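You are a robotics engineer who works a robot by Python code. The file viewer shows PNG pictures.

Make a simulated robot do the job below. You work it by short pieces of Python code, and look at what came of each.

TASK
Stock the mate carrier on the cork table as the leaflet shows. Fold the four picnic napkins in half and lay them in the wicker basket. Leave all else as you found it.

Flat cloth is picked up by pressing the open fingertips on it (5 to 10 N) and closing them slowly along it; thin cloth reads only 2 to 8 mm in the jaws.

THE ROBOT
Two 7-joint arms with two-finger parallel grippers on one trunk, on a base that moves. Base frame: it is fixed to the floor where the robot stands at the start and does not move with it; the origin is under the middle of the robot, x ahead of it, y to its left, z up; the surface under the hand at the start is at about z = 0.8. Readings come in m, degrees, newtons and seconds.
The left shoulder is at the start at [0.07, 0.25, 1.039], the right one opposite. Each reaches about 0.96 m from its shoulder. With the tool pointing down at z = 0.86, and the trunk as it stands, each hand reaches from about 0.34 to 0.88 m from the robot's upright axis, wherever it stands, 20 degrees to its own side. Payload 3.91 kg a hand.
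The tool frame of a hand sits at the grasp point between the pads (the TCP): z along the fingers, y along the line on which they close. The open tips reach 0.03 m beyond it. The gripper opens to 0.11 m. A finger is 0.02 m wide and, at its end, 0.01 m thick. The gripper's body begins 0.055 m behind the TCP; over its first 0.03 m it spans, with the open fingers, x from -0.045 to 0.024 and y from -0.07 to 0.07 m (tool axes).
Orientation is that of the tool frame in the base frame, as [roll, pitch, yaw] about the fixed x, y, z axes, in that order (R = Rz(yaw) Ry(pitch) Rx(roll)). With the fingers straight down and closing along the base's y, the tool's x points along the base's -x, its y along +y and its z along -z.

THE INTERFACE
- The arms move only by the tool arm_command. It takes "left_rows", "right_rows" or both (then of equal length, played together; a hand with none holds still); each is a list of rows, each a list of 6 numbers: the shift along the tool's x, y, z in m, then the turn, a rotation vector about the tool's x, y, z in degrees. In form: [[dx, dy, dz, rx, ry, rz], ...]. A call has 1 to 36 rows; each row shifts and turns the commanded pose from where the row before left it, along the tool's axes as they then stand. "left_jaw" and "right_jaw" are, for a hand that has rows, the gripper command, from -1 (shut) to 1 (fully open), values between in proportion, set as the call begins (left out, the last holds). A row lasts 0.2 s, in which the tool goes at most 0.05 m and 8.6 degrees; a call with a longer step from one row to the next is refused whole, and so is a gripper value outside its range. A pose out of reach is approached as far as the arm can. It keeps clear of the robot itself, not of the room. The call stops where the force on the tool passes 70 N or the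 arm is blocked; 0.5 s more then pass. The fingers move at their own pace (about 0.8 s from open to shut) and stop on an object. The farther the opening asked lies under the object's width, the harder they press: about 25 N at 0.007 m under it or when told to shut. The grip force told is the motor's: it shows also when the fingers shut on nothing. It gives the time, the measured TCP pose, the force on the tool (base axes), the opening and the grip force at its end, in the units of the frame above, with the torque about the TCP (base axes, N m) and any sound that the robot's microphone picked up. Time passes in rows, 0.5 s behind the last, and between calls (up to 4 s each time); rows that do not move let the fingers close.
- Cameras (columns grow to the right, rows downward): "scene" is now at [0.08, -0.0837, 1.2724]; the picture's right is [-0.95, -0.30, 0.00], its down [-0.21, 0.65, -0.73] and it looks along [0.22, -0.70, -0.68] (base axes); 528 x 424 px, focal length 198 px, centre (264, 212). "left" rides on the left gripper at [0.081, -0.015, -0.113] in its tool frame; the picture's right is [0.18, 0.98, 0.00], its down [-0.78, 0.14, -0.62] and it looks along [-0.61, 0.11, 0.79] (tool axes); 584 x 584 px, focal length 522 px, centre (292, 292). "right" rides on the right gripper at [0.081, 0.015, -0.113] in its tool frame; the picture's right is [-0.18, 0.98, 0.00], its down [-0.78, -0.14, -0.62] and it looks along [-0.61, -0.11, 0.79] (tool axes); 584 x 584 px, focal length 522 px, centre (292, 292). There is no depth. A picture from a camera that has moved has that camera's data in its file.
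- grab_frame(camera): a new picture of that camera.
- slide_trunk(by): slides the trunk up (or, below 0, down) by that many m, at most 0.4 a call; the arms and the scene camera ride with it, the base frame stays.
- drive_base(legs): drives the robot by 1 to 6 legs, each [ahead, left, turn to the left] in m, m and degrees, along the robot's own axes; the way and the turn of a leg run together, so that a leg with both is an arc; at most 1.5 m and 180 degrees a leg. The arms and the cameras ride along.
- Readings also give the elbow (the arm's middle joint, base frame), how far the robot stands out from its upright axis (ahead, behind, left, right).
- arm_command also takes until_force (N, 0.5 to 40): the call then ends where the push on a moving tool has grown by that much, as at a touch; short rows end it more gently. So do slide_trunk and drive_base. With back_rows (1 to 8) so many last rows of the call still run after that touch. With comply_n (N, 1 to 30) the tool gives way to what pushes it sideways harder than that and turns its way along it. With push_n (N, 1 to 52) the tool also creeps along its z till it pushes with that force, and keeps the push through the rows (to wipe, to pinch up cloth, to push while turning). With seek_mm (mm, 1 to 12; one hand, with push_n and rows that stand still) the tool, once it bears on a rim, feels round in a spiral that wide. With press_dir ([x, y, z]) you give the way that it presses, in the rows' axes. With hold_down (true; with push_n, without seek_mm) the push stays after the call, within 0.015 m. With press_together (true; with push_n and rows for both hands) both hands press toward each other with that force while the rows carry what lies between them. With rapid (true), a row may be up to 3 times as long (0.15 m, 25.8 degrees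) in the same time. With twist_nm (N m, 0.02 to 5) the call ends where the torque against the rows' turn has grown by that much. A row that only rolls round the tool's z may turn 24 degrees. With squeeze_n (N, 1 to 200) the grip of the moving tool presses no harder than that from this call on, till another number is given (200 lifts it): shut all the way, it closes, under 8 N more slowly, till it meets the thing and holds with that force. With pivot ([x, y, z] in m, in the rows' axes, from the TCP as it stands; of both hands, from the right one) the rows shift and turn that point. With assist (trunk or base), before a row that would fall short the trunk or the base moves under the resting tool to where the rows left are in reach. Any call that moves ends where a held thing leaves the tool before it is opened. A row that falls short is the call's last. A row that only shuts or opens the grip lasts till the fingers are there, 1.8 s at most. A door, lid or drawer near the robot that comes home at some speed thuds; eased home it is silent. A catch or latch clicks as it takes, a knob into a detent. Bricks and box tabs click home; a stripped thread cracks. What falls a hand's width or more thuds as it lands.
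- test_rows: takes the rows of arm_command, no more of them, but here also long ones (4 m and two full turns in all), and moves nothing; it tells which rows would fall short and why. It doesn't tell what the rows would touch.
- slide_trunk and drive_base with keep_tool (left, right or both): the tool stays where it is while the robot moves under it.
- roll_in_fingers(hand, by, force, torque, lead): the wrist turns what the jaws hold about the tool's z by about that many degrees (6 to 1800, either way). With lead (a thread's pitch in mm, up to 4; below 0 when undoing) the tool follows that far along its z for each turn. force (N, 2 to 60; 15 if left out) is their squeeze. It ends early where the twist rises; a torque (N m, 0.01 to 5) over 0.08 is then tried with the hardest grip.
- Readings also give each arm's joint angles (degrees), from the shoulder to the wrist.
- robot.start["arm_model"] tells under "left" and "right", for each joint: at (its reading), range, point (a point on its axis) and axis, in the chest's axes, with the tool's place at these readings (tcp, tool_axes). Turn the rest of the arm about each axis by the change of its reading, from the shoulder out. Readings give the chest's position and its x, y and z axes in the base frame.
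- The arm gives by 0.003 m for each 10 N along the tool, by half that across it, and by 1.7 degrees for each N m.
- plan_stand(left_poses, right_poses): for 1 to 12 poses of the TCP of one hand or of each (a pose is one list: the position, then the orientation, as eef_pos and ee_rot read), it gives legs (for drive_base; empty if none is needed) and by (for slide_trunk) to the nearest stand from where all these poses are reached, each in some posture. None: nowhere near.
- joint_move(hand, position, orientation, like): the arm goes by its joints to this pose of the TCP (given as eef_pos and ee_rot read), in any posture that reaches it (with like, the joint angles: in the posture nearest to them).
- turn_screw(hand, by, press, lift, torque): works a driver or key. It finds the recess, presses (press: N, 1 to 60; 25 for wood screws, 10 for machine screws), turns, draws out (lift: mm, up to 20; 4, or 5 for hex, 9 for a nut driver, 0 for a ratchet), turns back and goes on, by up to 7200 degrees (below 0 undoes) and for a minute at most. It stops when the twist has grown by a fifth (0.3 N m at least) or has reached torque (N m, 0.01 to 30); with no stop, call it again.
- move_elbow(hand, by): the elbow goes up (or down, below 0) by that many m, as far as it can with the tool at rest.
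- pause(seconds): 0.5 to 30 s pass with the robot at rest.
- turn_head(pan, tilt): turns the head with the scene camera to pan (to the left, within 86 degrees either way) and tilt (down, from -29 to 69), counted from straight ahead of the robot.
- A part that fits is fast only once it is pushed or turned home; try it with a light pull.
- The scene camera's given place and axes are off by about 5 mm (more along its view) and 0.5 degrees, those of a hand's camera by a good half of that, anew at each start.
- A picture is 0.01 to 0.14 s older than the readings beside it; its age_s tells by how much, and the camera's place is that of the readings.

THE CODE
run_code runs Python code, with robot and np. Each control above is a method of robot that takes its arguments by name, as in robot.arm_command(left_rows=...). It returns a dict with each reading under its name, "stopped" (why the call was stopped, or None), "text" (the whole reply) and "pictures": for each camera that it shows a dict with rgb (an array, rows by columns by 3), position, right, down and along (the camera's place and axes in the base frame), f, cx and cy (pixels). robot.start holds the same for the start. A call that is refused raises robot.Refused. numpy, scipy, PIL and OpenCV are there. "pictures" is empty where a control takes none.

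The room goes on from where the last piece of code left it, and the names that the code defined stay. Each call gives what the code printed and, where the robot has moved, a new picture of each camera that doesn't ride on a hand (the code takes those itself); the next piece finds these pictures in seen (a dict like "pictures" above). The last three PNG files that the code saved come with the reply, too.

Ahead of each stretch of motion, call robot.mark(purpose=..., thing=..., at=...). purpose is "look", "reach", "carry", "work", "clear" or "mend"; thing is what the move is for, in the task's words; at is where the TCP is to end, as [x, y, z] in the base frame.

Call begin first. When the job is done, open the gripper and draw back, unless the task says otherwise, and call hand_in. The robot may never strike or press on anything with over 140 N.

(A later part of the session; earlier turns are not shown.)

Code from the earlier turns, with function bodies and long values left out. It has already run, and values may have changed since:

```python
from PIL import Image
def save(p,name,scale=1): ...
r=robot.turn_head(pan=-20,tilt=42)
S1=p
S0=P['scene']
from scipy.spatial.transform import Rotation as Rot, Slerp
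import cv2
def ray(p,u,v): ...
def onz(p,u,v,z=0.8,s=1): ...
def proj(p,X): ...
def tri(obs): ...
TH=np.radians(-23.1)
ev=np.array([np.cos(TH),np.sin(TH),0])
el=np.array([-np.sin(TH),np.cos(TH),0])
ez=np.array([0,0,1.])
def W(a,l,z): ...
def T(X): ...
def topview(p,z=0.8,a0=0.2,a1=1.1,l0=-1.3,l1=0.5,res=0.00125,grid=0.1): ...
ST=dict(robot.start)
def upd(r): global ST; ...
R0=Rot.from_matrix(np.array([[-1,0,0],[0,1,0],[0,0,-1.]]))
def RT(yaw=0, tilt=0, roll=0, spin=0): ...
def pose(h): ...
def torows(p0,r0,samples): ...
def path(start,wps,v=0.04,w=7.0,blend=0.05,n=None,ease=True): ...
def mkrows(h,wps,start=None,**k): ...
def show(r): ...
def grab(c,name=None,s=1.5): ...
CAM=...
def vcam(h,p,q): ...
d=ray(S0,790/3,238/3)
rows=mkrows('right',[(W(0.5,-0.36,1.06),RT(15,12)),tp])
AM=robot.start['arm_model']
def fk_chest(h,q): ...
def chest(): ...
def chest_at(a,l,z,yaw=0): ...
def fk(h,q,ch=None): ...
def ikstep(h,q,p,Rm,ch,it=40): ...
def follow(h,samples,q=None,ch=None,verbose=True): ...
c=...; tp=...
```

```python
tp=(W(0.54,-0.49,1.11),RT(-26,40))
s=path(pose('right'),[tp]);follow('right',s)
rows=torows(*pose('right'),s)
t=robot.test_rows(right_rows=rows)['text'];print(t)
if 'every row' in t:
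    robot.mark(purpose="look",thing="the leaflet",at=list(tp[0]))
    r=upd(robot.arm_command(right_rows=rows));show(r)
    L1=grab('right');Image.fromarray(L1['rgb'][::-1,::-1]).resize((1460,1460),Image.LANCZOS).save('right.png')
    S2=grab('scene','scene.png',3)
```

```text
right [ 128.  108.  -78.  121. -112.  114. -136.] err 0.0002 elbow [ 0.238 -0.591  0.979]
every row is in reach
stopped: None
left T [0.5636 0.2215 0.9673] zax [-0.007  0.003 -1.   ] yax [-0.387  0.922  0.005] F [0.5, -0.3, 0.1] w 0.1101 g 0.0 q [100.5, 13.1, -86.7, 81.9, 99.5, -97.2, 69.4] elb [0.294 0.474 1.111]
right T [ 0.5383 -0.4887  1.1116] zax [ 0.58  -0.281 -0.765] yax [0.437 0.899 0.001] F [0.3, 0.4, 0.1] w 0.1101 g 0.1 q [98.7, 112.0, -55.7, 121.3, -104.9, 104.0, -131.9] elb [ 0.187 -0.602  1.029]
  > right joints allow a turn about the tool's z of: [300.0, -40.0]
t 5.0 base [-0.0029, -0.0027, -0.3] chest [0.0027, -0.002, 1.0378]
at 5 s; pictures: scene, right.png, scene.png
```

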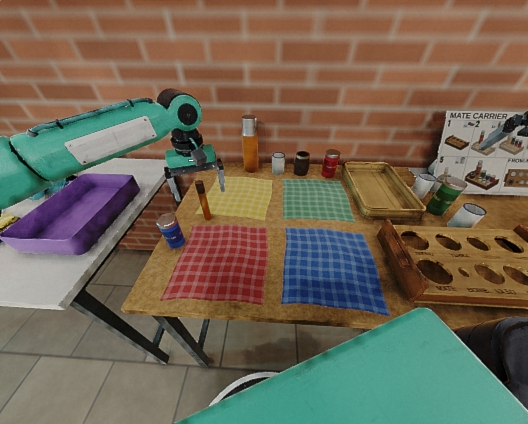

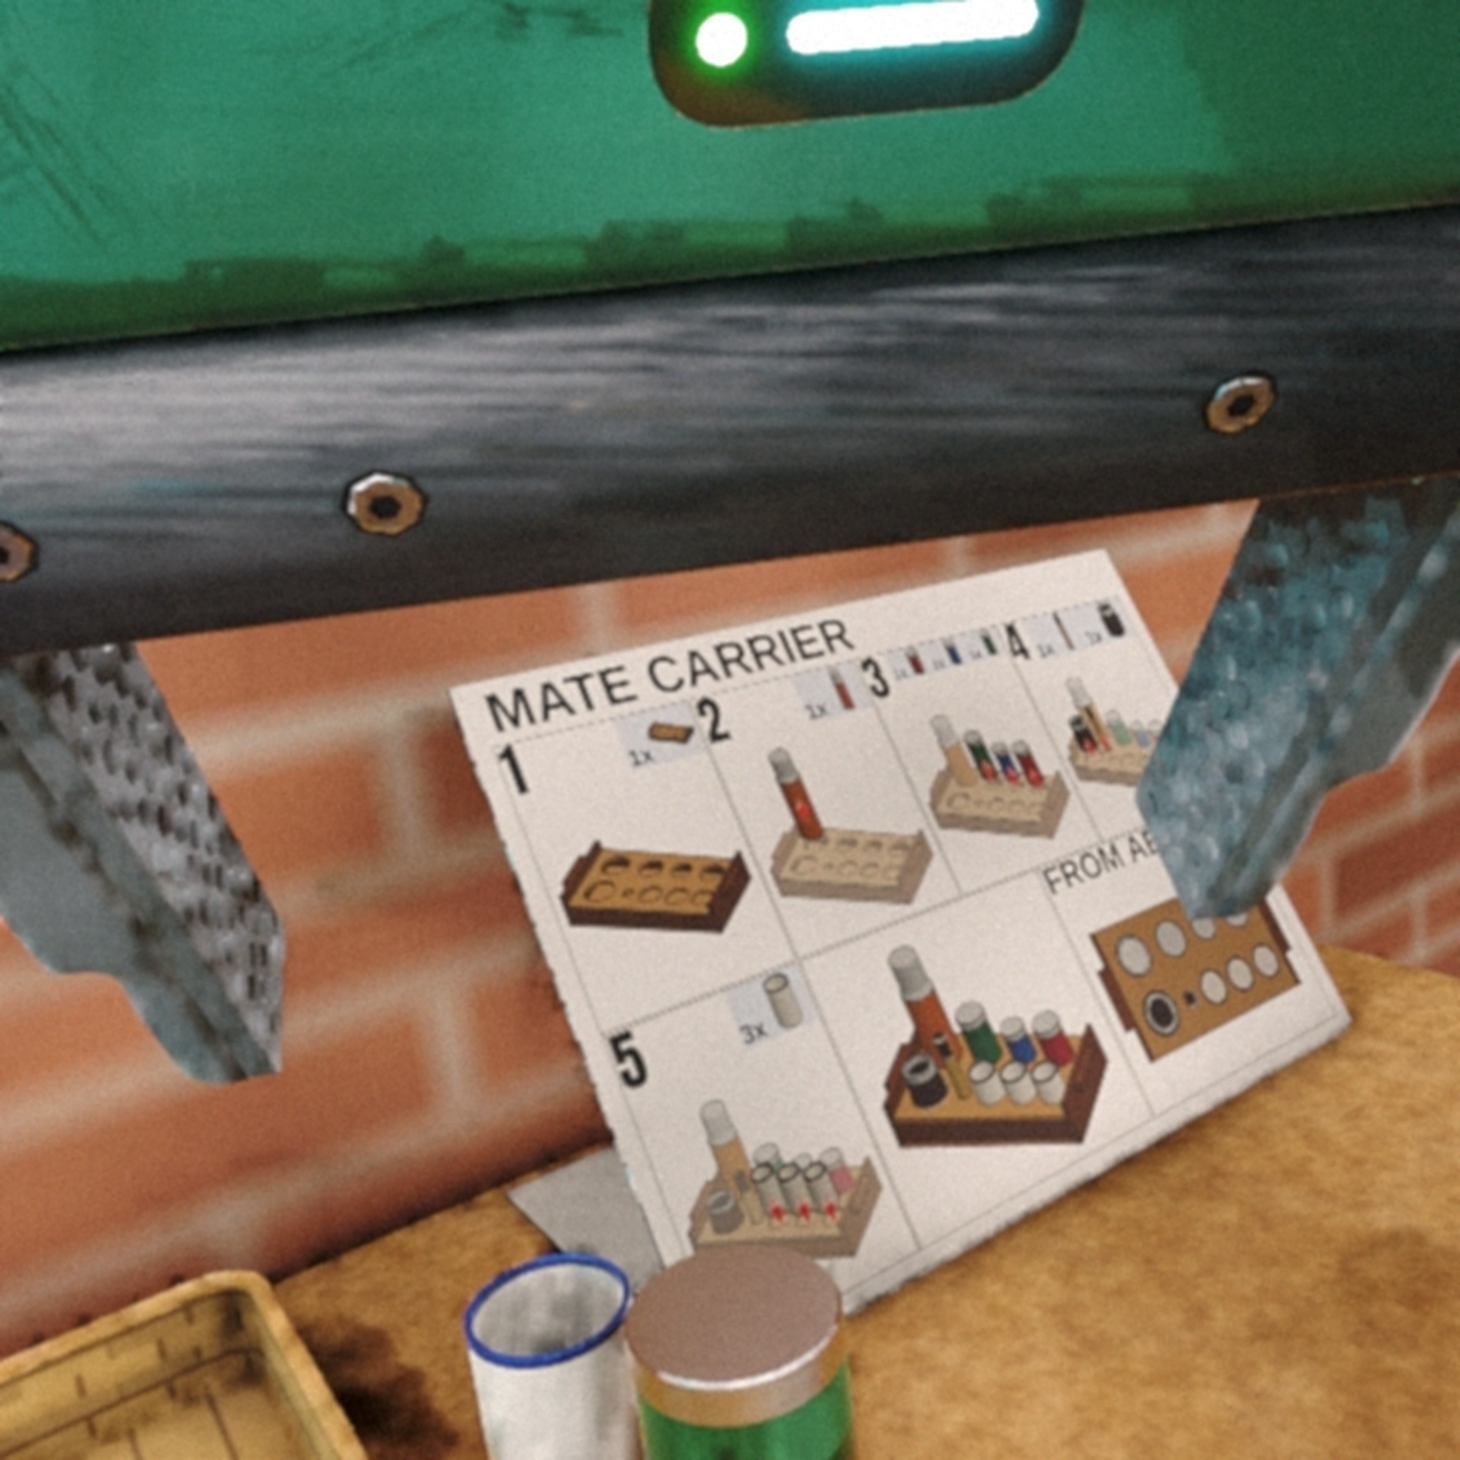

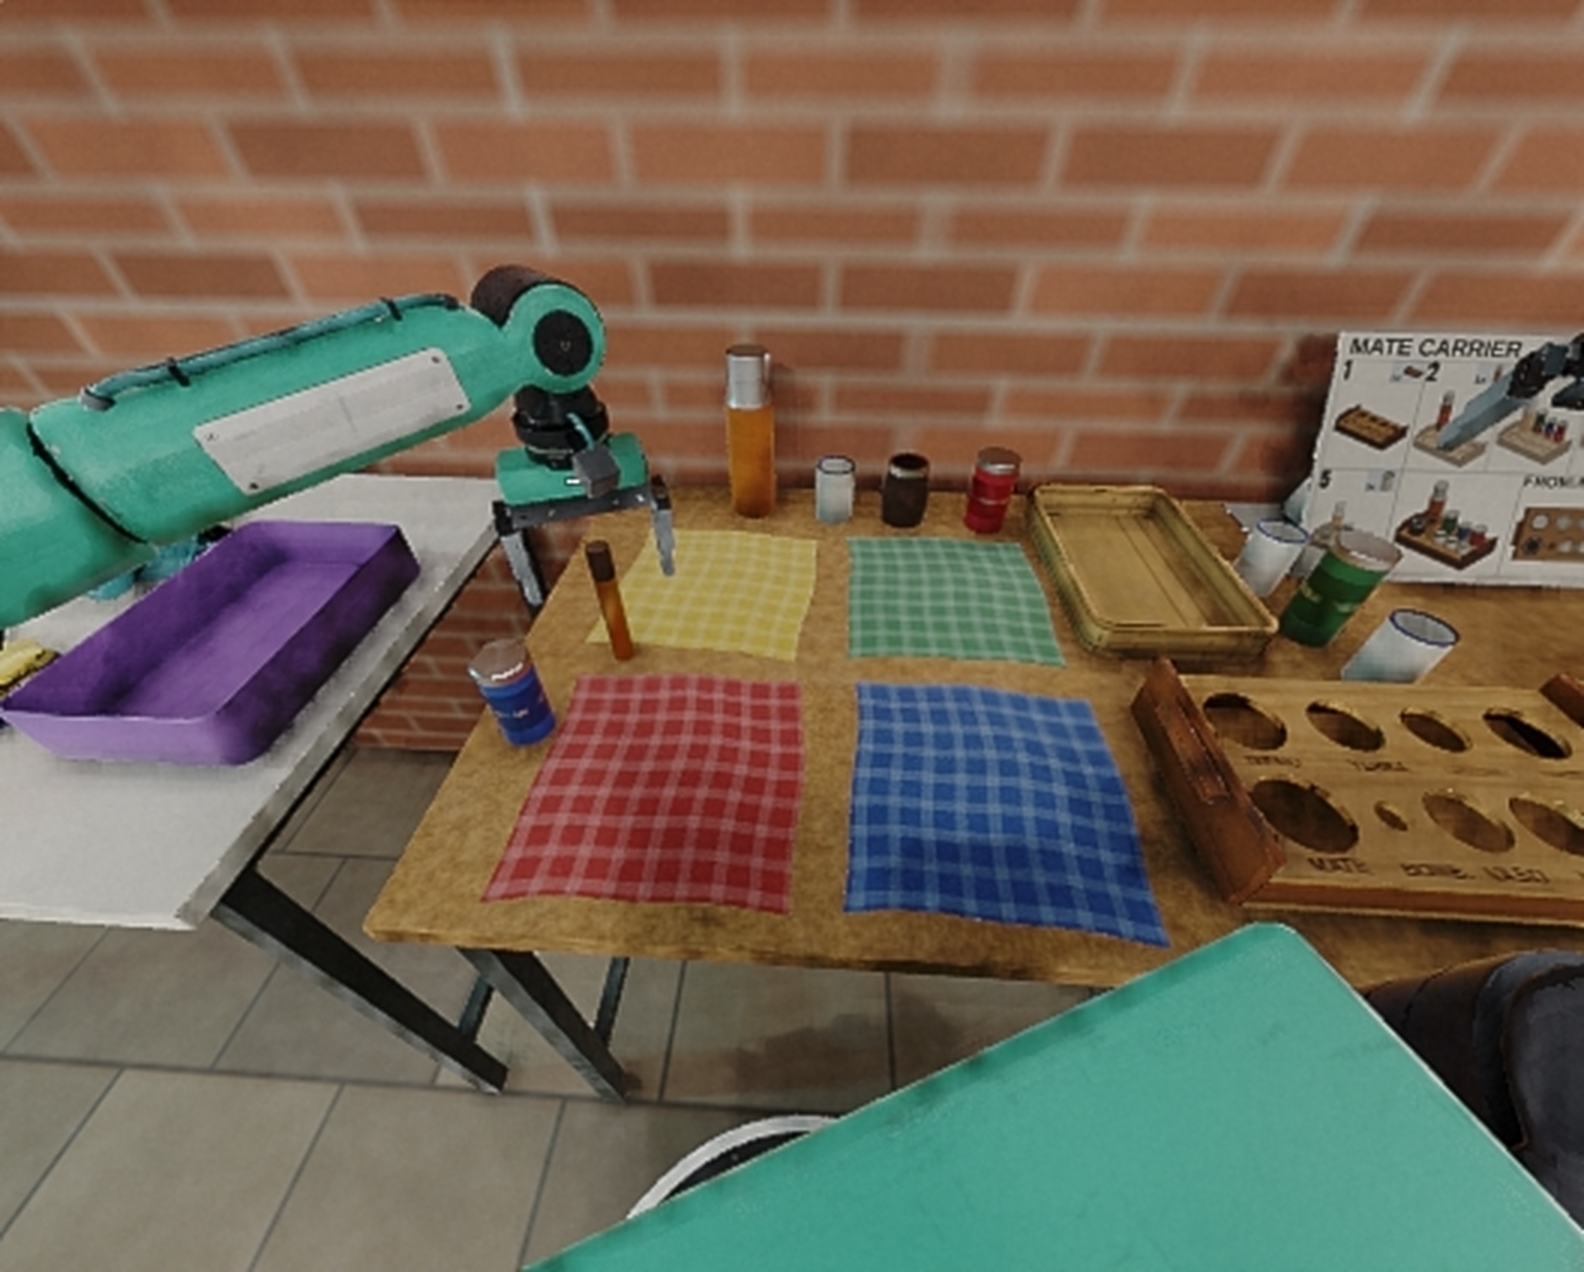

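```python
def grabn(c,n=6):
    ps=[robot.grab_frame(camera=c)['pictures'][c] for _ in range(n)]
    p=dict(ps[-1]);p['rgb']=np.mean([x['rgb'].astype(float) for x in ps],0).round().astype(np.uint8);return p
L1=grabn('right',10);S2=grabn('scene',10)
im=np.ascontiguousarray(L1['rgb'][::-1,::-1])
src=np.float32([[451,688],[1103,548],[1351,1022],[708,1385]])/2.5-0.5
H=cv2.getPerspectiveTransform(src,np.float32([[0,0],[1600,0],[1600,1130],[0,1130]]))
Image.fromarray(cv2.warpPerspective(im,H,(1600,1130),flags=cv2.INTER_LANCZOS4)).save('leaf.png')
def crop(p,u0,v0,u1,v1,s,name=None,grid=0):
    im=Image.fromarray(p['rgb'][v0:v1,u0:u1]).resize(((u1-u0)*s,(v1-v0)*s),Image.BICUBIC)
    if name: im.save(name)
    return im
crop(S2,330,100,528,320,7,'c1.png');crop(S2,140,100,350,260,7,'c2.png')
```

```text
at 5 s; pictures: leaf.png, c1.png, c2.png
```

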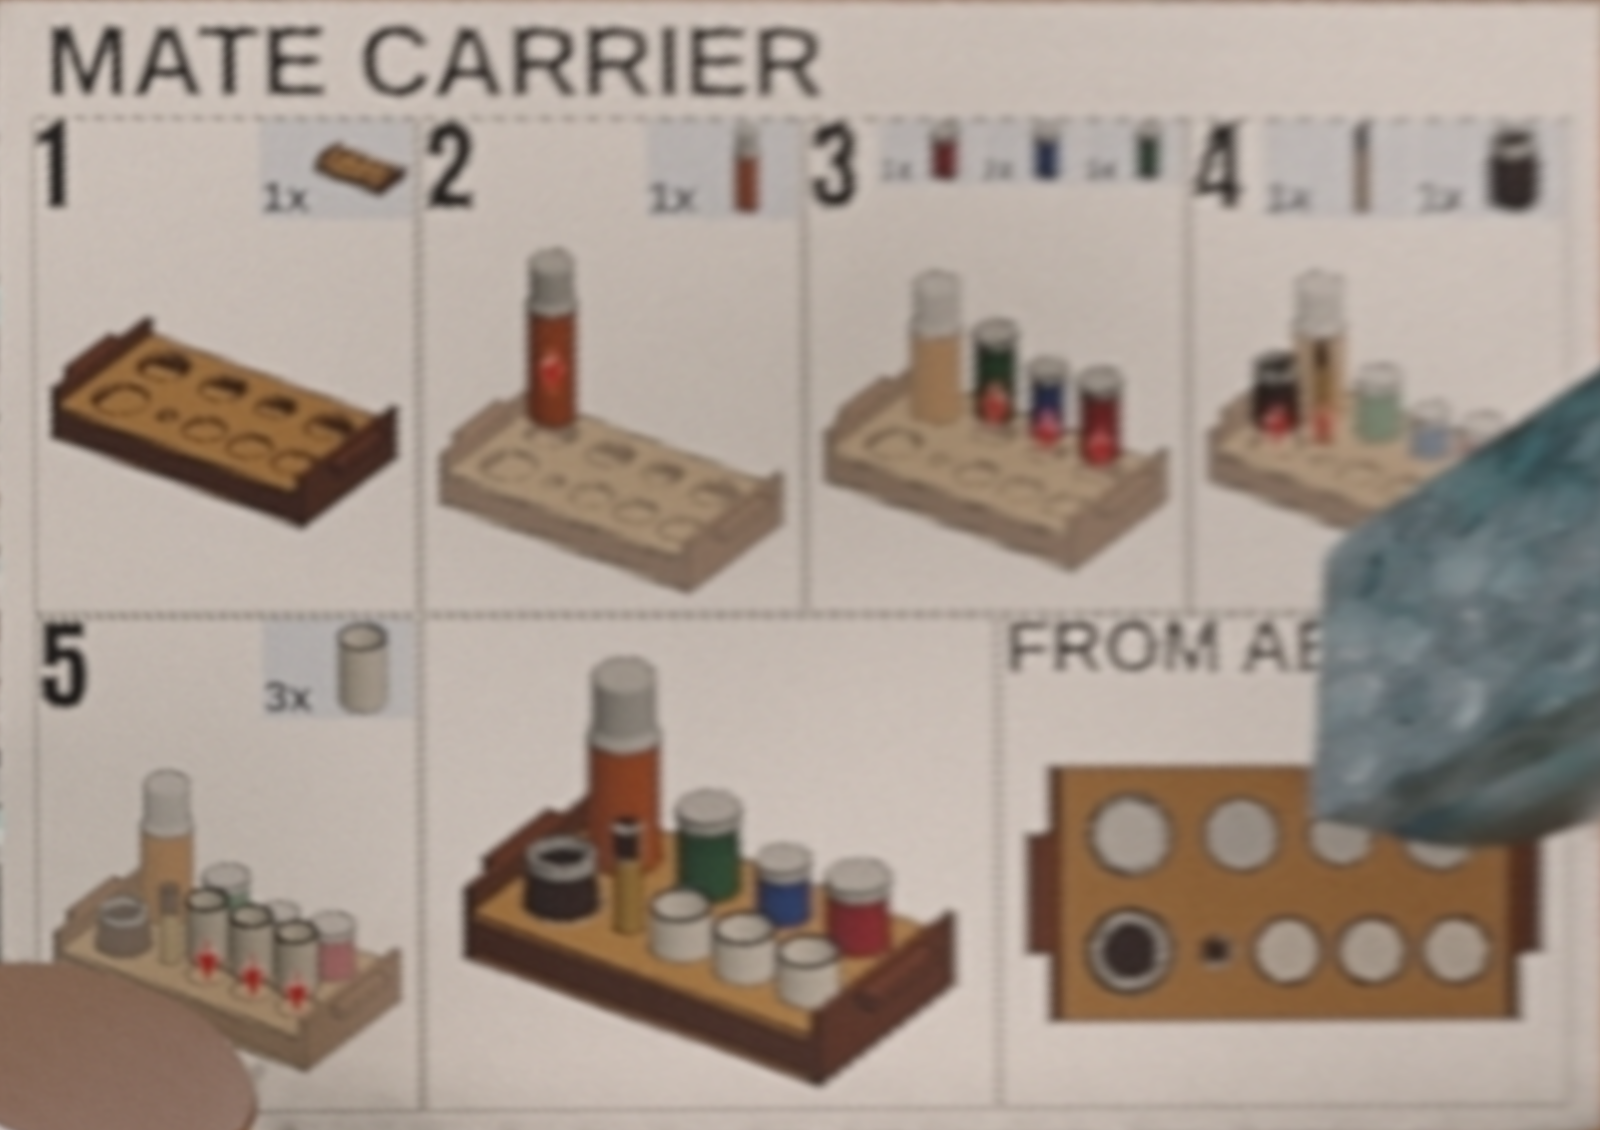

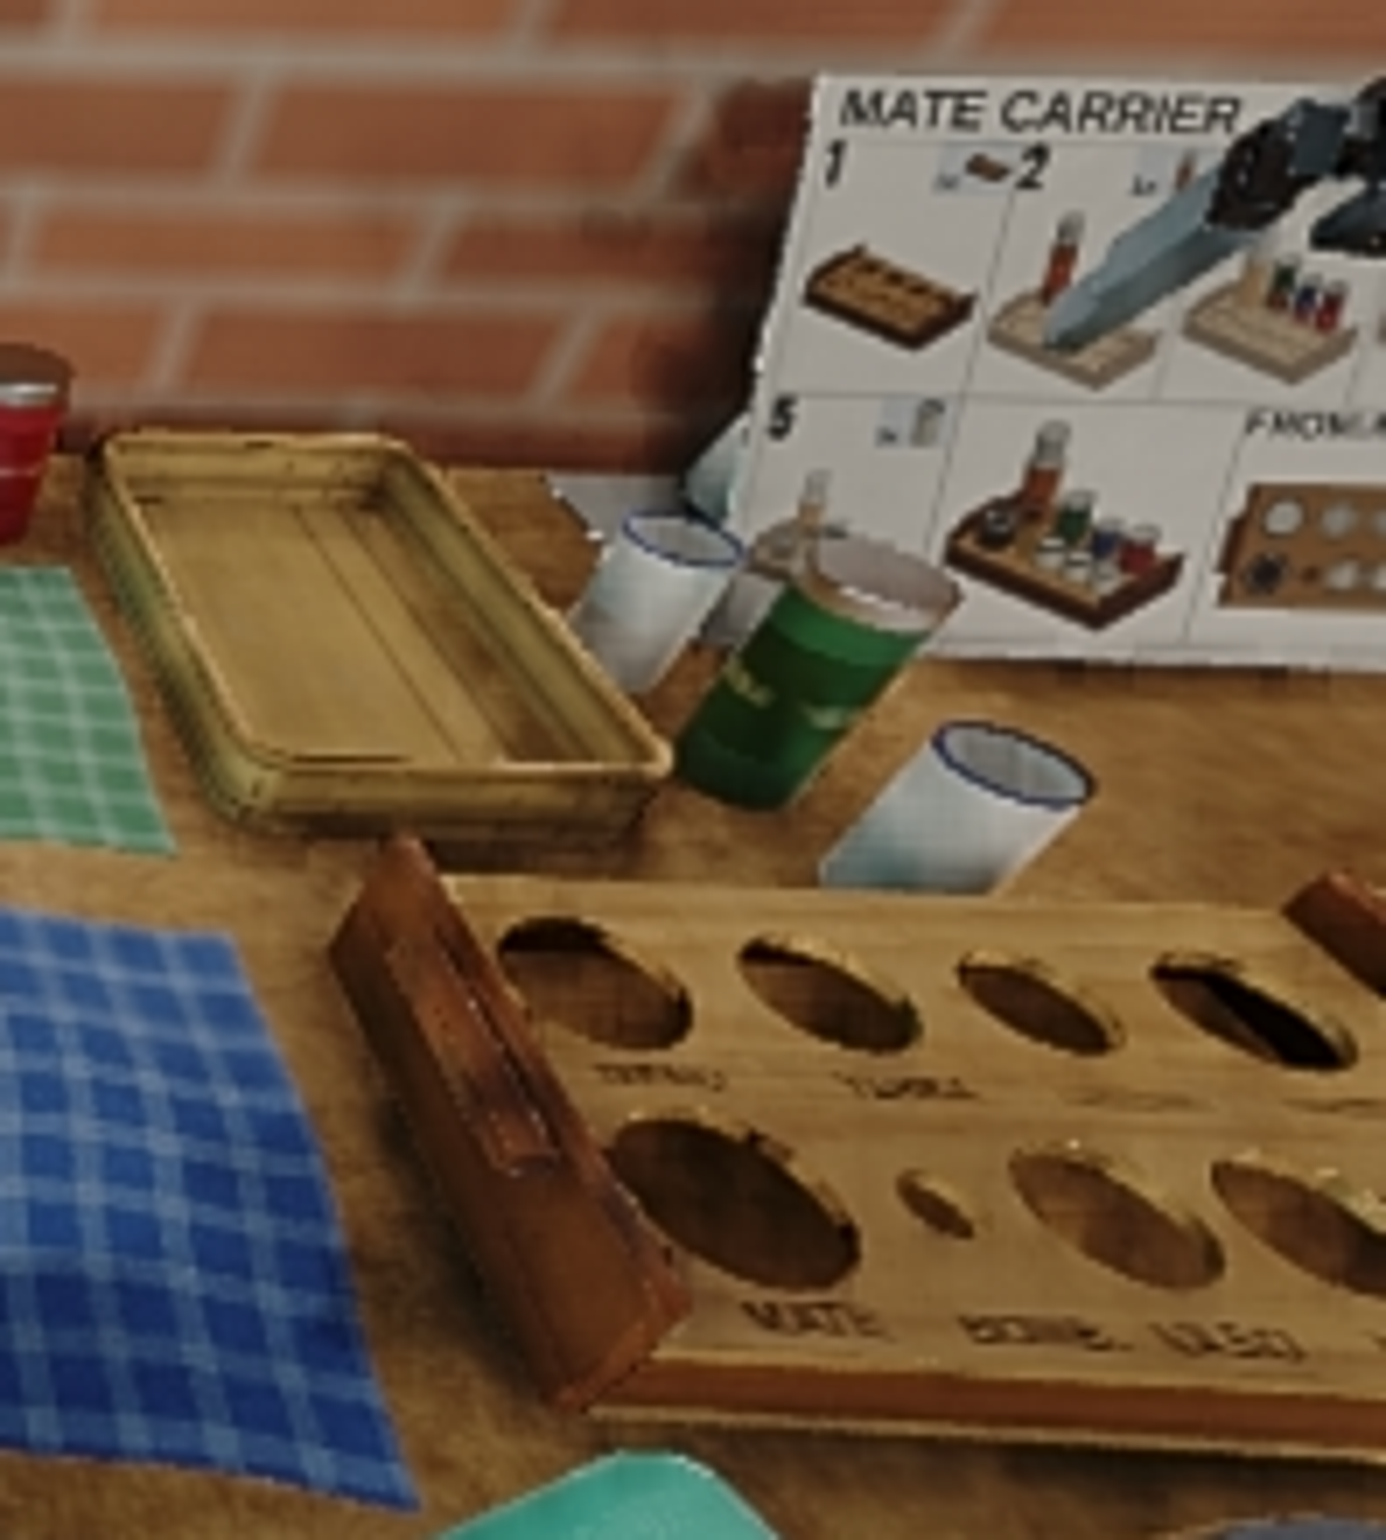

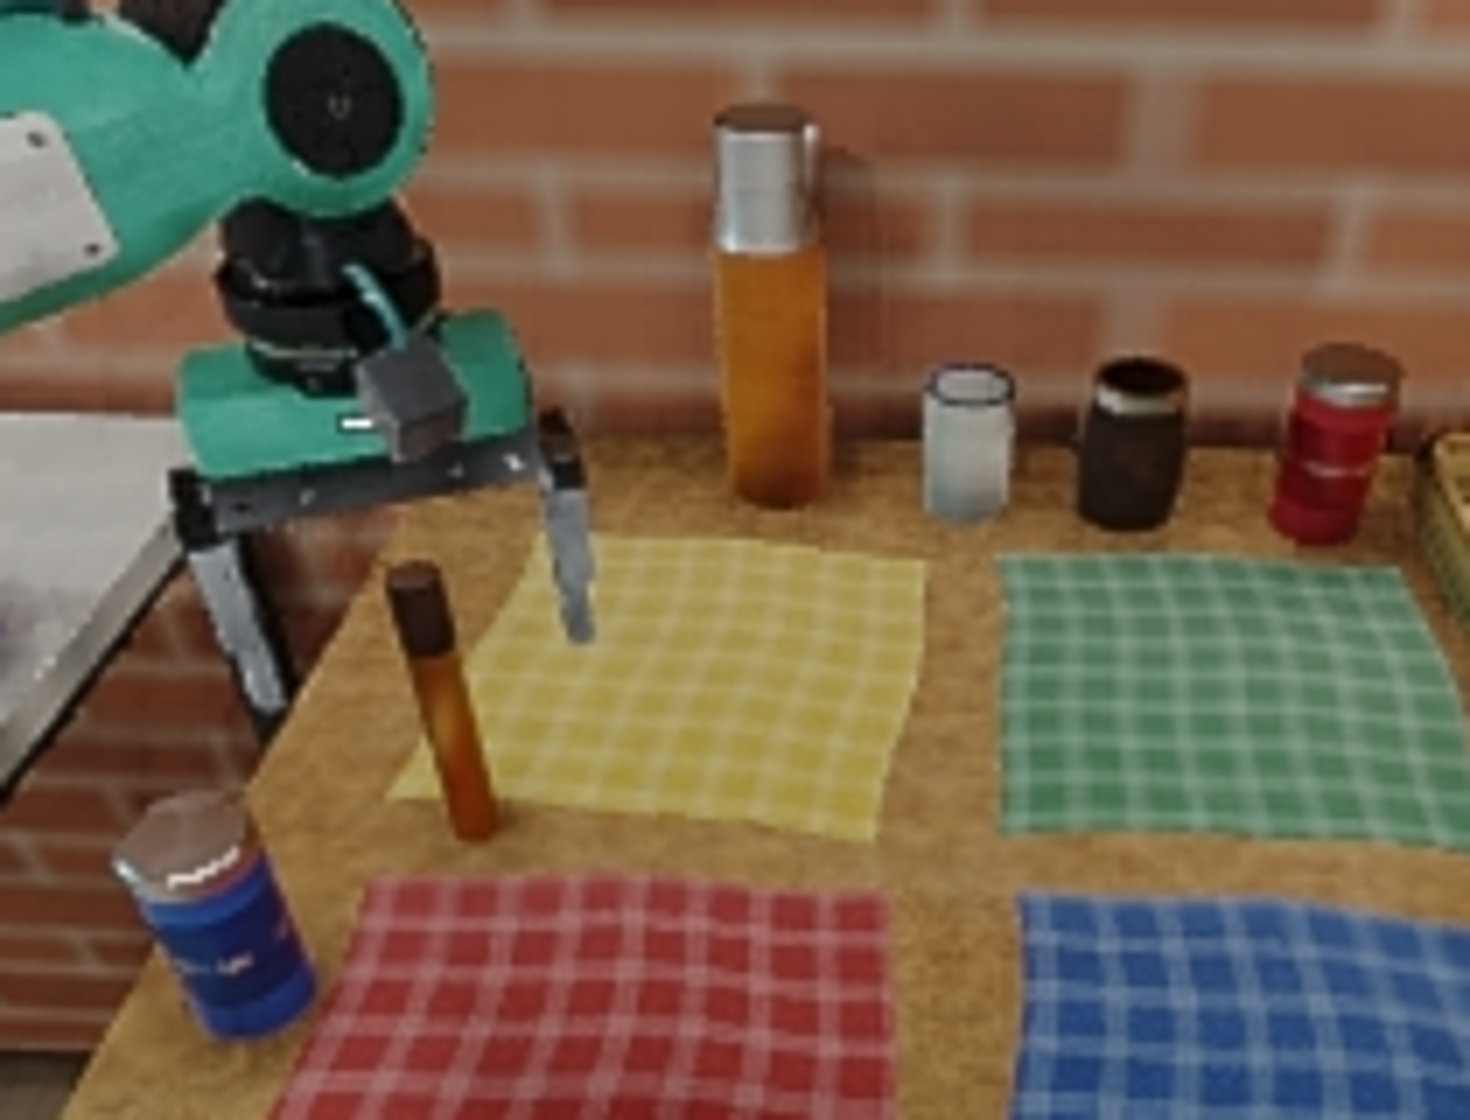

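```python
def circ(a,l,z,r,n=48):
    t=np.linspace(0,2*np.pi,n+1)
    return W(a,l,z)+r*(np.cos(t)[:,None]*ev+np.sin(t)[:,None]*el)
def overlay(p,curves,box=None,s=4,name='ov.png',flip=False,col=(0,255,255)):
    H_,W_=p['rgb'].shape[:2]
    u0,v0,u1,v1=box or (0,0,W_,H_)
    im=np.array(crop(p,u0,v0,u1,v1,s))
    for c in curves:
        c=np.asarray(c)
        if (((c-p['position'])@p['along'])<0.02).any():continue
        uv=(proj(p,c)-[u0,v0])*s-0.5
        if np.abs(uv).max()>1e4: continue
        cv2.polylines(im,[np.round(uv*16).astype(np.int32)],False,col,1,cv2.LINE_AA,4)
    if flip: im=im[::-1,::-1]
    if name: Image.fromarray(im).save(name)
    return im
def c1(u,v): return (330+u/7,100+v/7)
def c2(u,v): return (140+u/7,100+v/7)
def cylfit(p,botnear,topc,r,z0=0.8):
    b=onz(p,*botnear,z0);d=b-p['position'];d[2]=0;d/=np.linalg.norm(d);c=b+d*r
    dd=ray(p,*topc);t=((c-p['position'])[:2]@dd[:2])/(dd[:2]@dd[:2]);top=p['position']+t*dd
    return T(c),T(top)
def wid(p,X,px): return px/p['f']*((X-p['position'])@p['along'])
for n,b,t_,r_,px in [('thermos',c2(780,506),c2(765,117),0.032,108),('cup1',c2(966,522),c2(970,384),0.028,88),('mate',c2(1122,529),c2(1142,378),0.034,108),('red',c2(1312,544),c2(1352,366),0.03,100),('blue',c2(268,1037),c2(187,838),0.025,135),('tube',c2(480,840),c2(414,577),0.01,55),('green',c1(725,806),c1(883,577),0.03,140)]:
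    c,tp_=cylfit(S2,b,t_,r_);print(n,c,tp_,wid(S2,W(*((c+tp_)/2)),px/7))
def L1p(u,v): return (584-u/2.5,584-v/2.5)
print('greentop',tri([(S2,*c1(883,577)),(L1,*L1p(735,1316))]))
X,e=tri([(S2,*c1(883,577)),(L1,*L1p(735,1316))]);print(T(X),wid(L1,X,218/2.5))
X,e=tri([(S2,*c1(684,537)),(L1,*L1p(549,1311))]);print('cup3',T(X),e,wid(L1,X,170/2.5))
X,e=tri([(S2,*c1(818,75)),(L1,*L1p(451,688))]);print('leafTL',T(X),e)
print('cup2',T(onz(S2,*c1(1013,764),0.885)))
for z in (0.84,0.85,0.86):
  print(z,[np.round(T(onz(S2,*c1(u,v),z))[:2],3) for u,v in [(592,982),(830,993),(1040,1003),(1253,1012),(733,1198),(936,1204),(1117,1217),(440,875),(640,1352)]])
print([np.round(T(onz(S2,*c1(u,v),0.8))[:2],3) for u,v in [(575,1412),(1386,1466),(332,955)]])
```

```text
thermos [0.9531 0.1281 0.8   ] [0.9534 0.1257 1.0284] 0.06612728741989007
cup1 [0.9362 0.0025 0.8   ] [0.9363 0.0046 0.8808] 0.055914610634166
mate [ 0.9388 -0.101   0.8   ] [ 0.9389 -0.1002  0.8861] 0.06829773760186868
red [ 0.9225 -0.2221  0.8   ] [ 0.9233 -0.2197  0.9044] 0.061594362443877074
blue [0.5033 0.3122 0.8   ] [0.5058 0.3089 0.8954] 0.05548253552234721
tube [0.6146 0.2424 0.8   ] [0.6152 0.241  0.9454] 0.02505595366339621
green [ 0.6921 -0.5605  0.8   ] [ 0.6968 -0.5559  0.9193] 0.06729867210565366
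greentop (array([ 0.4317, -0.8138,  0.9037]), [array([0.3, 0.8]), array([2.9, 3.1])])
[ 0.7164 -0.5792  0.9037] 0.06303028277325155
cup3 [ 0.8093 -0.5586  0.8656] [array([0.1, 0.9]), array([2.5, 3.6])] 0.05879068528174484
leafTL [ 0.9966 -0.6317  1.05  ] [array([ 0.2, -0.3]), array([ 0.1, -1. ])]
cup2 [ 0.6085 -0.574   0.885 ]
0.84 [array([ 0.517, -0.379]), array([ 0.516, -0.47 ]), array([ 0.515, -0.55 ]), array([ 0.515, -0.63 ]), array([ 0.42 , -0.379]), array([ 0.421, -0.448]), array([ 0.419, -0.507]), array([ 0.574, -0.343]), array([ 0.361, -0.317])]
0.85 [array([ 0.508, -0.369]), array([ 0.507, -0.459]), array([ 0.507, -0.537]), array([ 0.506, -0.615]), array([ 0.413, -0.369]), array([ 0.415, -0.437]), array([ 0.413, -0.494]), array([ 0.564, -0.335]), array([ 0.356, -0.309])]
0.86 [array([ 0.499, -0.36 ]), array([ 0.499, -0.447]), array([ 0.498, -0.523]), array([ 0.498, -0.6  ]), array([ 0.407, -0.36 ]), array([ 0.408, -0.426]), array([ 0.406, -0.482]), array([ 0.554, -0.326]), array([ 0.351, -0.301])]
[array([ 0.359, -0.315]), array([ 0.356, -0.573]), array([ 0.562, -0.308])]
at 5 s; pictures: none, as the robot has not moved
```

```python
X,e=tri([(S0,647/3,780/3),(S2,1270/3,923/3)]);print('chest corner',X,e)
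c0,A0=chest()
for dz in (0.18,0.22):
    ch=(c0+[0,0,dz],A0);print('--- dz',dz)
    p,q_=pose('right');cur=(p+[0,0,dz],q_);q=ST['right_joint angles']
    seq=[('view',(0.50,-0.46,1.20),RT(45,0)),('th pre',(0.86,0.09,1.08),RT(22,40)),('th',(0.953,0.127,0.995),RT(22,40)),('th up',(0.92,0.10,1.09),RT(22,40)),('th hov',(0.512,-0.374,1.08),RT(50,40)),('th pl',(0.512,-0.374,1.003),RT(50,40)),('back',(0.46,-0.44,1.08),RT(50,40)),
     ('gr',(0.695,-0.558,0.91),RT(70,5)),('gr pl',(0.511,-0.465,0.918),RT(90,5)),('up',(0.511,-0.48,1.1),RT(90,5)),('blue',(0.504,0.311,0.885),RT(80,10)),('bl hov',(0.511,-0.543,1.1),RT(90,10)),('bl pl',(0.511,-0.543,0.893),RT(90,10)),('up',(0.511,-0.543,1.05),RT(90,10)),
     ('red',(0.923,-0.221,0.89),RT(5,22)),('up',(0.75,-0.5,1.05),RT(50,22)),('red pl',(0.51,-0.622,0.9),RT(90,22)),('up',(0.55,-0.62,1.05),RT(80,22)),('mate',(0.939,-0.101,0.878),RT(10,25)),('via',(0.5,-0.2,1.0),RT(20,25)),('mate pl',(0.416,-0.374,0.886),RT(35,25)),('up',(0.40,-0.36,1.0),RT(35,25)),
     ('tube',(0.615,0.242,0.93),RT(50,5)),('via',(0.4,-0.3,1.1),RT(30,5)),('tube pl',(0.418,-0.442,0.938),RT(30,5)),('up',(0.41,-0.442,1.1),RT(30,5)),('cup1',(0.936,0.003,0.875),RT(15,28)),('up',(0.6,-0.5,1.1),RT(60,28)),('cup pl',(0.416,-0.50,0.885),RT(90,28)),('up',(0.416,-0.53,1.0),RT(90,28)),('cup2',(0.61,-0.578,0.878),RT(90,0)),('pl',(0.416,-0.568,0.885),RT(90,0)),('cup3',(0.79,-0.54,0.878),RT(60,5)),('pl',(0.416,-0.635,0.885),RT(90,5))]
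    for n,X,R_ in seq:
        nx=(W(*X),R_);print(n.ljust(8),end=' ');q,e=follow('right',path(cur,[nx]),q,ch);cur=nx
```

```text
chest corner [ 0.1521 -0.1677  1.1172] [array([0. , 0.2]), array([ 0. , -0.2])]
--- dz 0.18
view     right [ 100.  108.  -69.  113.  -79.  115. -172.] err 0.1214 elbow [ 0.214 -0.6    1.206]
th pre   right [ 120.   22. -147.   75.  -83.   30. -125.] err 0.1099 elbow [ 0.523 -0.2    1.391]
th       right [  99.   11. -145.   39.  -57.   30. -154.] err 0.0001 elbow [ 0.549 -0.111  1.265]
th up    right [ 114.   18. -146.   57.  -65.   32. -145.] err 0.0001 elbow [ 0.535 -0.165  1.359]
th hov   right [ 152.  134. -113.  128.  -90.   99. -172.] err 0.1611 elbow [ 0.171 -0.523  0.978]
th pl    right [ 124.  133. -115.  128.  -90.   70. -172.] err 0.1934 elbow [ 0.092 -0.567  1.066]
back     right [ 159.  142. -101.  125.  -88.  115. -172.] err 0.2081 elbow [ 0.17  -0.485  0.934]
gr       right [ 134.   95. -147.   76.  -88.   72. -172.] err 0.3787 elbow [ 0.314 -0.572  1.19 ]
gr pl    right [  41.  113.  -77.  118.  -90.   48. -172.] err 0.3767 elbow [ 0.229 -0.583  1.325]
up       right [ 127.  115. -101.  115.  -89.  115. -172.] err 0.3846 elbow [ 0.2   -0.591  1.126]
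blue     right [  96.    2. -121.   83.  -83.   51. -159.] err 0.3671 elbow [ 0.529 -0.046  1.249]
bl hov   right [ 127.  117.  -98.  104.  -88.  115. -172.] err 0.4374 elbow [ 0.188 -0.59   1.117]
bl pl    right [  94.  117. -113.  105.  -90.   68. -172.] err 0.46 elbow [ 0.154 -0.603  1.199]
up       right [ 118.  119. -100.  106.  -90.  106. -172.] err 0.4601 elbow [ 0.159 -0.594  1.13 ]
red      right [  85.   49. -109.   53.  -88.   50. -154.] err 0.4328 elbow [ 0.529 -0.361  1.189]
up       right [   9.   76.   11.   76.  -95.   89. -172.] err 0.2606 elbow [ 0.345 -0.549  1.132]
red pl   right [ -52.   55.   61.   86.  -90.   94. -172.] err 0.5625 elbow [ 0.146 -0.579  1.08 ]
up       right [ -44.   63.   75.   85.  -90.  111. -172.] err 0.5553 elbow [ 0.201 -0.582  1.094]
mate     right [  83.   37. -108.   47.  -91.   48. -152.] err 0.4599 elbow [ 0.552 -0.282  1.171]
via      right [ 104.   95. -114.  144. -120.   71. -121.] err 0.0141 elbow [ 0.305 -0.577  1.206]
mate pl  right [  70.  124. -114.  136. -118.   29. -172.] err 0.0195 elbow [ 0.112 -0.595  1.282]
up       right [  13.  142.  -74.  144.  -97.   -3. -172.] err 0.0123 elbow [ 0.207 -0.469  1.514]
tube     right [  74.   15.  -80.   77. -110.   88. -147.] err 0.0515 elbow [ 0.542 -0.136  1.111]
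via      right [  77.  117.  -63.  144.  -76.   89. -155.] err 0.0287 elbow [ 0.159 -0.601  1.264]
tube pl  right [  25.  127.  -76.  131.  -90.   31. -172.] err 0.0266 elbow [ 0.208 -0.542  1.427]
up       right [ 120.  128.  -90.  133.  -87.  115. -172.] err 0.0627 elbow [ 0.107 -0.582  1.102]
cup1     right [  87.   25. -123.   42.  -79.   40. -151.] err 0.0404 elbow [ 0.561 -0.201  1.188]
up       right [ 154.  117. -116.   98.  -90.  107. -172.] err 0.2818 elbow [ 0.245 -0.564  1.066]
cup pl   right [ 125.  140. -119.  111.  -90.   94. -172.] err 0.5036 elbow [ 0.05  -0.543  1.038]
up       right [ 145.  137. -105.  104.  -81.  115. -172.] err 0.5014 elbow [ 0.129 -0.528  0.986]
cup2     right [  70.  102.  -98.   91.  -90.   59. -172.] err 0.4853 elbow [ 0.264 -0.59   1.236]
pl       right [ -26.  129.  -67.  111. -150.  -15. -172.] err 0.4429 elbow [ 0.39  -0.457  1.427]
cup3     right [ -66.  131.  -20.   47. -164.  -54.  -97.] err 0.0854 elbow [ 0.505 -0.39   1.306]
pl       right [ -18.  123.  -75.   98. -164.  -28. -164.] err 0.0646 elbow [ 0.358 -0.497  1.406]
--- dz 0.22
view     right [ 110.  110.  -82.  116.  -84.  115. -172.] err 0.1229 elbow [ 0.206 -0.599  1.218]
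th pre   right [ 114.   25. -141.   75.  -94.   32. -119.] err 0.1119 elbow [ 0.538 -0.211  1.395]
th       right [  93.   13. -134.   36.  -71.   31. -151.] err 0.0001 elbow [ 0.553 -0.119  1.264]
th up    right [ 108.   21. -138.   57.  -78.   33. -139.] err 0.0001 elbow [ 0.548 -0.179  1.362]
th hov   right [ 137.  134. -114.  128.  -90.   84. -172.] err 0.1805 elbow [ 0.12  -0.547  1.057]
th pl    right [ 109.  128. -117.  127.  -90.   52. -172.] err 0.1988 elbow [ 0.089 -0.588  1.175]
back     right [ 151.  145. -104.  125.  -90.  107. -172.] err 0.2333 elbow [ 0.119 -0.486  0.978]
gr       right [ 125.   92. -147.   76.  -83.   63. -172.] err 0.3799 elbow [ 0.326 -0.568  1.243]
gr pl    right [ -46.  141.  -47.  111. -130.  -23. -172.] err 0.3795 elbow [ 0.474 -0.358  1.455]
up       right [ -20.  147.  -60.  114. -164.  -38. -142.] err 0.0586 elbow [ 0.364 -0.37   1.561]
blue     right [ -66.  147.   54.   99.  -94.   42. -144.] err 0.3537 elbow [ 0.536 -0.266  1.388]
bl hov   right [ 120.  119.  -99.  106.  -90.  108. -172.] err 0.446 elbow [ 0.163 -0.593  1.166]
bl pl    right [  89.  114. -117.  104.  -90.   58. -172.] err 0.46 elbow [ 0.174 -0.603  1.252]
up       right [ 111.  120. -102.  107.  -90.   96. -172.] err 0.4602 elbow [ 0.144 -0.597  1.188]
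red      right [  81.   47. -110.   49.  -87.   46. -156.] err 0.4388 elbow [ 0.532 -0.348  1.208]
up       right [   3.   75.   12.   76.  -96.   84. -172.] err 0.266 elbow [ 0.337 -0.549  1.159]
red pl   right [ -52.   55.   56.   84.  -90.   88. -172.] err 0.5727 elbow [ 0.145 -0.577  1.117]
up       right [ -46.   61.   71.   85.  -90.  105. -172.] err 0.5656 elbow [ 0.188 -0.582  1.13 ]
mate     right [  79.   35. -108.   42.  -89.   44. -154.] err 0.4705 elbow [ 0.551 -0.266  1.188]
via      right [  98.   93. -117.  144. -129.   66. -118.] err 0.0002 elbow [ 0.315 -0.573  1.248]
mate pl  right [  71.  119. -122.  132. -129.   25. -163.] err 0.0012 elbow [ 0.141 -0.6    1.306]
up       right [  47.  131.  -92.  144. -109.   22. -170.] err 0.0001 elbow [ 0.117 -0.563  1.428]
tube     right [  81.   15.  -97.   75.  -99.   75. -145.] err 0.0328 elbow [ 0.55  -0.13   1.194]
via      right [ 100.  116.  -89.  144.  -86.   94. -154.] err 0.037 elbow [ 0.167 -0.603  1.232]
tube pl  right [  22.  122.  -78.  129.  -96.   27. -172.] err 0.0316 elbow [ 0.236 -0.551  1.442]
up       right [ 109.  131.  -92.  134.  -90.  103. -172.] err 0.063 elbow [ 0.072 -0.585  1.178]
cup1     right [  75.   25.  -96.   37. -101.   46. -153.] err 0.0513 elbow [ 0.55  -0.204  1.159]
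up       right [ 147.  119. -117.   99.  -90.  101. -172.] err 0.2941 elbow [ 0.222 -0.568  1.104]
cup pl   right [ 121.  139. -125.  109.  -90.   84. -172.] err 0.5165 elbow [ 0.048 -0.552  1.099]
up       right [ 137.  140. -108.  109.  -89.  115. -172.] err 0.5153 elbow [ 0.088 -0.528  1.036]
cup2     right [  66.   99. -100.   89.  -90.   52. -172.] err 0.497 elbow [ 0.281 -0.585  1.272]
pl       right [ -28.  123.  -64.  109. -150.  -12. -172.] err 0.4338 elbow [ 0.393 -0.478  1.434]
cup3     right [ -66.  130.  -16.   47. -164.  -51.  -98.] err 0.1383 elbow [ 0.502 -0.396  1.343]
pl       right [ -20.  118.  -72.   96. -164.  -25. -164.] err 0.1199 elbow [ 0.363 -0.513  1.414]
at 5 s; pictures: none, as the robot has not moved
```

```python
for dz in (0.2,):
    ch=(c0+[0,0,dz],A0);print('--- dz',dz)
    p,q_=pose('right');cur=(p+[0,0,dz],q_);q=ST['right_joint angles']
    nx=(W(0.54,-0.33,1.15),RT(-88,0));q,e=follow('right',path(cur,[nx]),q,ch)
    c=vcam('right',*nx);print([np.round(proj(c,W(a,l,0.85))) for a,l in [(0.57,-0.32),(0.36,-0.32),(0.57,-0.68),(0.36,-0.68)]])
    cur=(W(0.80,0.065,1.12),RT(22,40));q,e=ikstep('right',[95,30,-110,70,100,-40,20],cur[0],cur[1].as_matrix(),ch,200);print(q,e)
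    seq=[('th',(0.953,0.127,0.995),RT(22,40)),('th up',(0.92,0.10,1.09),RT(22,40)),('th hov',(0.512,-0.374,1.08),RT(50,40)),('th pl',(0.512,-0.374,1.003),RT(50,40)),('back',(0.46,-0.44,1.08),RT(50,40)),
     ('gr',(0.695,-0.558,0.91),RT(70,5)),('gr pl',(0.511,-0.465,0.918),RT(90,5)),('up',(0.511,-0.48,1.1),RT(90,5)),('blue',(0.504,0.311,0.885),RT(80,10)),('bl hov',(0.511,-0.543,1.1),RT(90,10)),('bl pl',(0.511,-0.543,0.893),RT(90,10)),('up',(0.511,-0.543,1.05),RT(90,10)),
     ('red',(0.923,-0.221,0.89),RT(5,22)),('up',(0.75,-0.5,1.05),RT(50,22)),('red pl',(0.51,-0.622,0.9),RT(90,22)),('up',(0.55,-0.62,1.05),RT(80,22)),('mate',(0.939,-0.101,0.878),RT(10,25)),('via',(0.5,-0.2,1.0),RT(20,25)),('mate pl',(0.416,-0.374,0.886),RT(35,25)),('up',(0.40,-0.36,1.0),RT(35,25)),
     ('tube',(0.615,0.242,0.93),RT(50,5)),('via',(0.4,-0.3,1.1),RT(30,5)),('tube pl',(0.418,-0.442,0.938),RT(30,5)),('up',(0.41,-0.442,1.1),RT(30,5)),('cup1',(0.936,0.003,0.875),RT(15,28)),('up',(0.6,-0.5,1.1),RT(60,28)),('cup pl',(0.416,-0.50,0.885),RT(90,28)),('up',(0.416,-0.53,1.0),RT(90,28)),('cup2',(0.61,-0.578,0.878),RT(90,0)),('pl',(0.416,-0.568,0.885),RT(90,0)),('cup3',(0.79,-0.54,0.878),RT(60,5)),('pl',(0.416,-0.635,0.885),RT(90,5))]
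    for n,X,R_ in seq:
        nx=(W(*X),R_);print(n.ljust(8),end=' ');q,e=follow('right',path(cur,[nx]),q,ch);cur=nx
```

```text
--- dz 0.2
right [ 88.  98. -71. 122. -81. 104. -44.] err 0.0002 elbow [ 0.287 -0.583  1.246]
[array([332.,   6.]), array([51., 52.]), array([363., 363.]), array([183., 381.])]
[ 113.7235   38.7319 -121.6174   90.5588   72.3739  -50.0804   63.0318] 7.285607528729123e-06
th       right [  90.   17. -116.   38.   91.  -38.   31.] err 0.0002 elbow [ 0.558 -0.141  1.231]
th up    right [ 102.   26. -118.   58.   87.  -44.   40.] err 0.0001 elbow [ 0.556 -0.209  1.307]
th hov   right [ 126.  131. -107.  127.   97.  -77.  -28.] err 0.0 elbow [ 0.105 -0.57   1.087]
th pl    right [ 126.  135. -118.  125.   91.  -69.  -34.] err 0.0 elbow [ 0.082 -0.559  1.073]
back     right [121. 140. -98. 124. 103. -83. -40.] err 0.0 elbow [ 0.04  -0.552  1.084]
gr       right [ 113.   88. -136.   68.  105.  -66.  -71.] err 0.0001 elbow [ 0.344 -0.559  1.234]
gr pl    right [ 116.  119. -125.  112.   79.  -83.  -70.] err 0.0002 elbow [ 0.16  -0.593  1.149]
up       right [ 116.  116.  -97.  113.   91. -108.  -68.] err 0.0 elbow [ 0.176 -0.597  1.166]
blue     right [  88.    5. -113.   81.   88.  -58.   22.] err 0.0 elbow [ 0.536 -0.061  1.217]
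bl hov   right [ 118.  118.  -96.  103.   91. -110.  -80.] err 0.0 elbow [ 0.165 -0.595  1.155]
bl pl    right [ 127.  125. -126.   98.   79.  -88.  -87.] err 0.0002 elbow [ 0.141 -0.578  1.099]
up       right [ 122.  121. -104.  103.   88. -106.  -82.] err 0.0002 elbow [ 0.155 -0.59   1.134]
red      right [  94.   43. -138.   51.  115.  -38.   22.] err 0.0001 elbow [ 0.543 -0.325  1.246]
up       right [ 132.   91. -134.   72.  106.  -74.  -48.] err 0.0 elbow [ 0.334 -0.565  1.234]
red pl   right [ 128.  122. -123.   78.   92.  -92. -105.] err 0.0002 elbow [ 0.158 -0.581  1.107]
up       right [ 124.  116. -105.   80.   96. -103.  -87.] err 0.0002 elbow [ 0.189 -0.592  1.147]
mate     right [  90.   31. -137.   44.  116.  -36.   24.] err 0.0001 elbow [ 0.56  -0.243  1.227]
via      right [ 133.   97. -146.  144.   55.  -72.   58.] err 0.0082 elbow [ 0.302 -0.576  1.199]
mate pl  right [ 115.  144. -132.  134.   64.  -62.  -15.] err 0.0108 elbow [ 0.001 -0.539  1.091]
up       right [ 111.  144. -111.  144.   78.  -75.  -10.] err 0.0045 elbow [-0.004 -0.547  1.118]
tube     right [ 102.    7. -130.   76.  111.  -53.   33.] err 0.0392 elbow [ 0.536 -0.081  1.31 ]
via      right [ 139.  117. -113.  144.   95. -115.   29.] err 0.0297 elbow [ 0.209 -0.578  1.105]
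tube pl  right [ 139.  147. -122.  130.   60. -110.  -19.] err 0.0254 elbow [ 0.066 -0.496  0.983]
up       right [ 123.  130.  -94.  133.   89. -115.   -3.] err 0.0002 elbow [ 0.1   -0.575  1.105]
cup1     right [  90.   19. -145.   40.  125.  -32.   23.] err 0.0001 elbow [ 0.56  -0.166  1.222]
up       right [ 160.  120. -120.   96.   85. -110.  -49.] err 0.0002 elbow [ 0.251 -0.549  1.058]
cup pl   right [ 139.  147. -119.  106.   81. -107.  -95.] err 0.0002 elbow [ 0.063 -0.498  0.986]
up       right [ 134.  139. -105.  107.   93. -115.  -88.] err 0.0 elbow [ 0.081 -0.537  1.033]
cup2     right [ 168.  130. -140.   82.   47. -104.  -99.] err 0.0 elbow [ 0.254 -0.508  0.995]
pl       right [ 139.  147. -118.  110.   53. -106.  -99.] err 0.0002 elbow [ 0.063 -0.498  0.986]
cup3     right [  96.   65. -147.   42.  140.  -59.  -76.] err 0.1552 elbow [ 0.466 -0.463  1.239]
pl       right [ 122.  137. -116.   97.   72.  -91. -102.] err 0.0001 elbow [ 0.058 -0.556  1.08 ]
at 5 s; pictures: none, as the robot has not moved
```

```python
robot.mark(purpose="reach",thing="the thermos",at=list(W(0.953,0.127,0.995)))
r=upd(robot.slide_trunk(by=0.2));show(r)
tr=(W(0.54,-0.32,1.16),RT(-86,0)); tl=(W(0.36,0.56,1.15),RT(35,0))
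sr=path(pose('right'),[tr]); sl=path(pose('left'),[tl],n=len(sr))
rr=torows(*pose('right'),sr);rl=torows(*pose('left'),sl)
follow('right',sr);follow('left',sl)
print(len(rr),robot.test_rows(right_rows=rr,left_rows=rl)['text'])
```

```text
stopped: None
left T [0.5637 0.2212 1.1663] zax [-0.008  0.002 -1.   ] yax [-0.387  0.922  0.005] F [0.4, 0.0, 0.2] w 0.1101 g 0.1 q [100.2, 13.2, -86.5, 82.1, 99.2, -97.3, 69.5] elb [0.295 0.476 1.31 ]
right T [ 0.5397 -0.4893  1.3106] zax [ 0.578 -0.28  -0.766] yax [0.437 0.899 0.001] F [0.2, 0.5, 0.2] w 0.1101 g 0.0 q [99.4, 112.0, -56.3, 121.3, -105.0, 104.0, -132.0] elb [ 0.187 -0.602  1.228]
t 8.0 base [-0.0029, -0.0027, -0.3] chest [0.0036, -0.0027, 1.2385]
right [ 88.  96. -69. 122. -80. 106. -44.] err 0.0002 elbow [ 0.298 -0.58   1.246]
left [ 100.   63.  -87.  104.   97. -100.   53.] err 0.0002 elbow [0.008 0.654 1.273]
13 every row is in reach
at 8 s; pictures: scene
```

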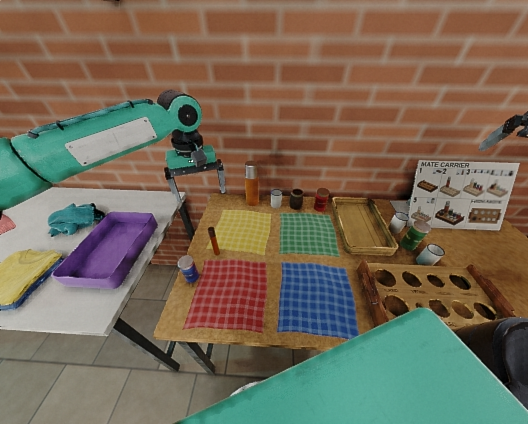

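```python
S3=grabn('scene',8);LF3=grabn('left',4);R3=grabn('right',4)
r=upd(robot.arm_command(right_rows=rr,left_rows=rl));show(r)
R4=grabn('right',8);S4=grabn('scene',8)
save(R4,'right.png',2.5);save(S3,'scene.png',3);save(LF3,'left.png',1.5)
```

```text
stopped: None
left T [0.3585 0.5605 1.1497] zax [-0.001  0.001 -1.   ] yax [-0.571  0.821  0.002] F [0.3, -0.1, 0.3] w 0.1101 g 0.0 q [99.3, 63.9, -86.4, 104.6, 97.0, -100.4, 53.1] elb [0.004 0.655 1.272]
right T [ 0.5388 -0.3188  1.1609] zax [ 0.    -0.002 -1.   ] yax [ 0.997  0.071 -0.   ] F [0.2, -0.3, 0.1] w 0.1101 g 0.2 q [53.3, 100.5, -38.5, 122.4, -76.6, 99.3, -45.1] elb [ 0.282 -0.582  1.288]
  > left joints allow a turn about the tool's z of: [220.0, -120.0]
  > right joints allow a turn about the tool's z of: [220.0, -120.0]
t 11.6 base [-0.0029, -0.0027, -0.3] chest [0.0032, -0.0006, 1.2388]
at 12 s; pictures: scene, right.png, scene.png, left.png
```

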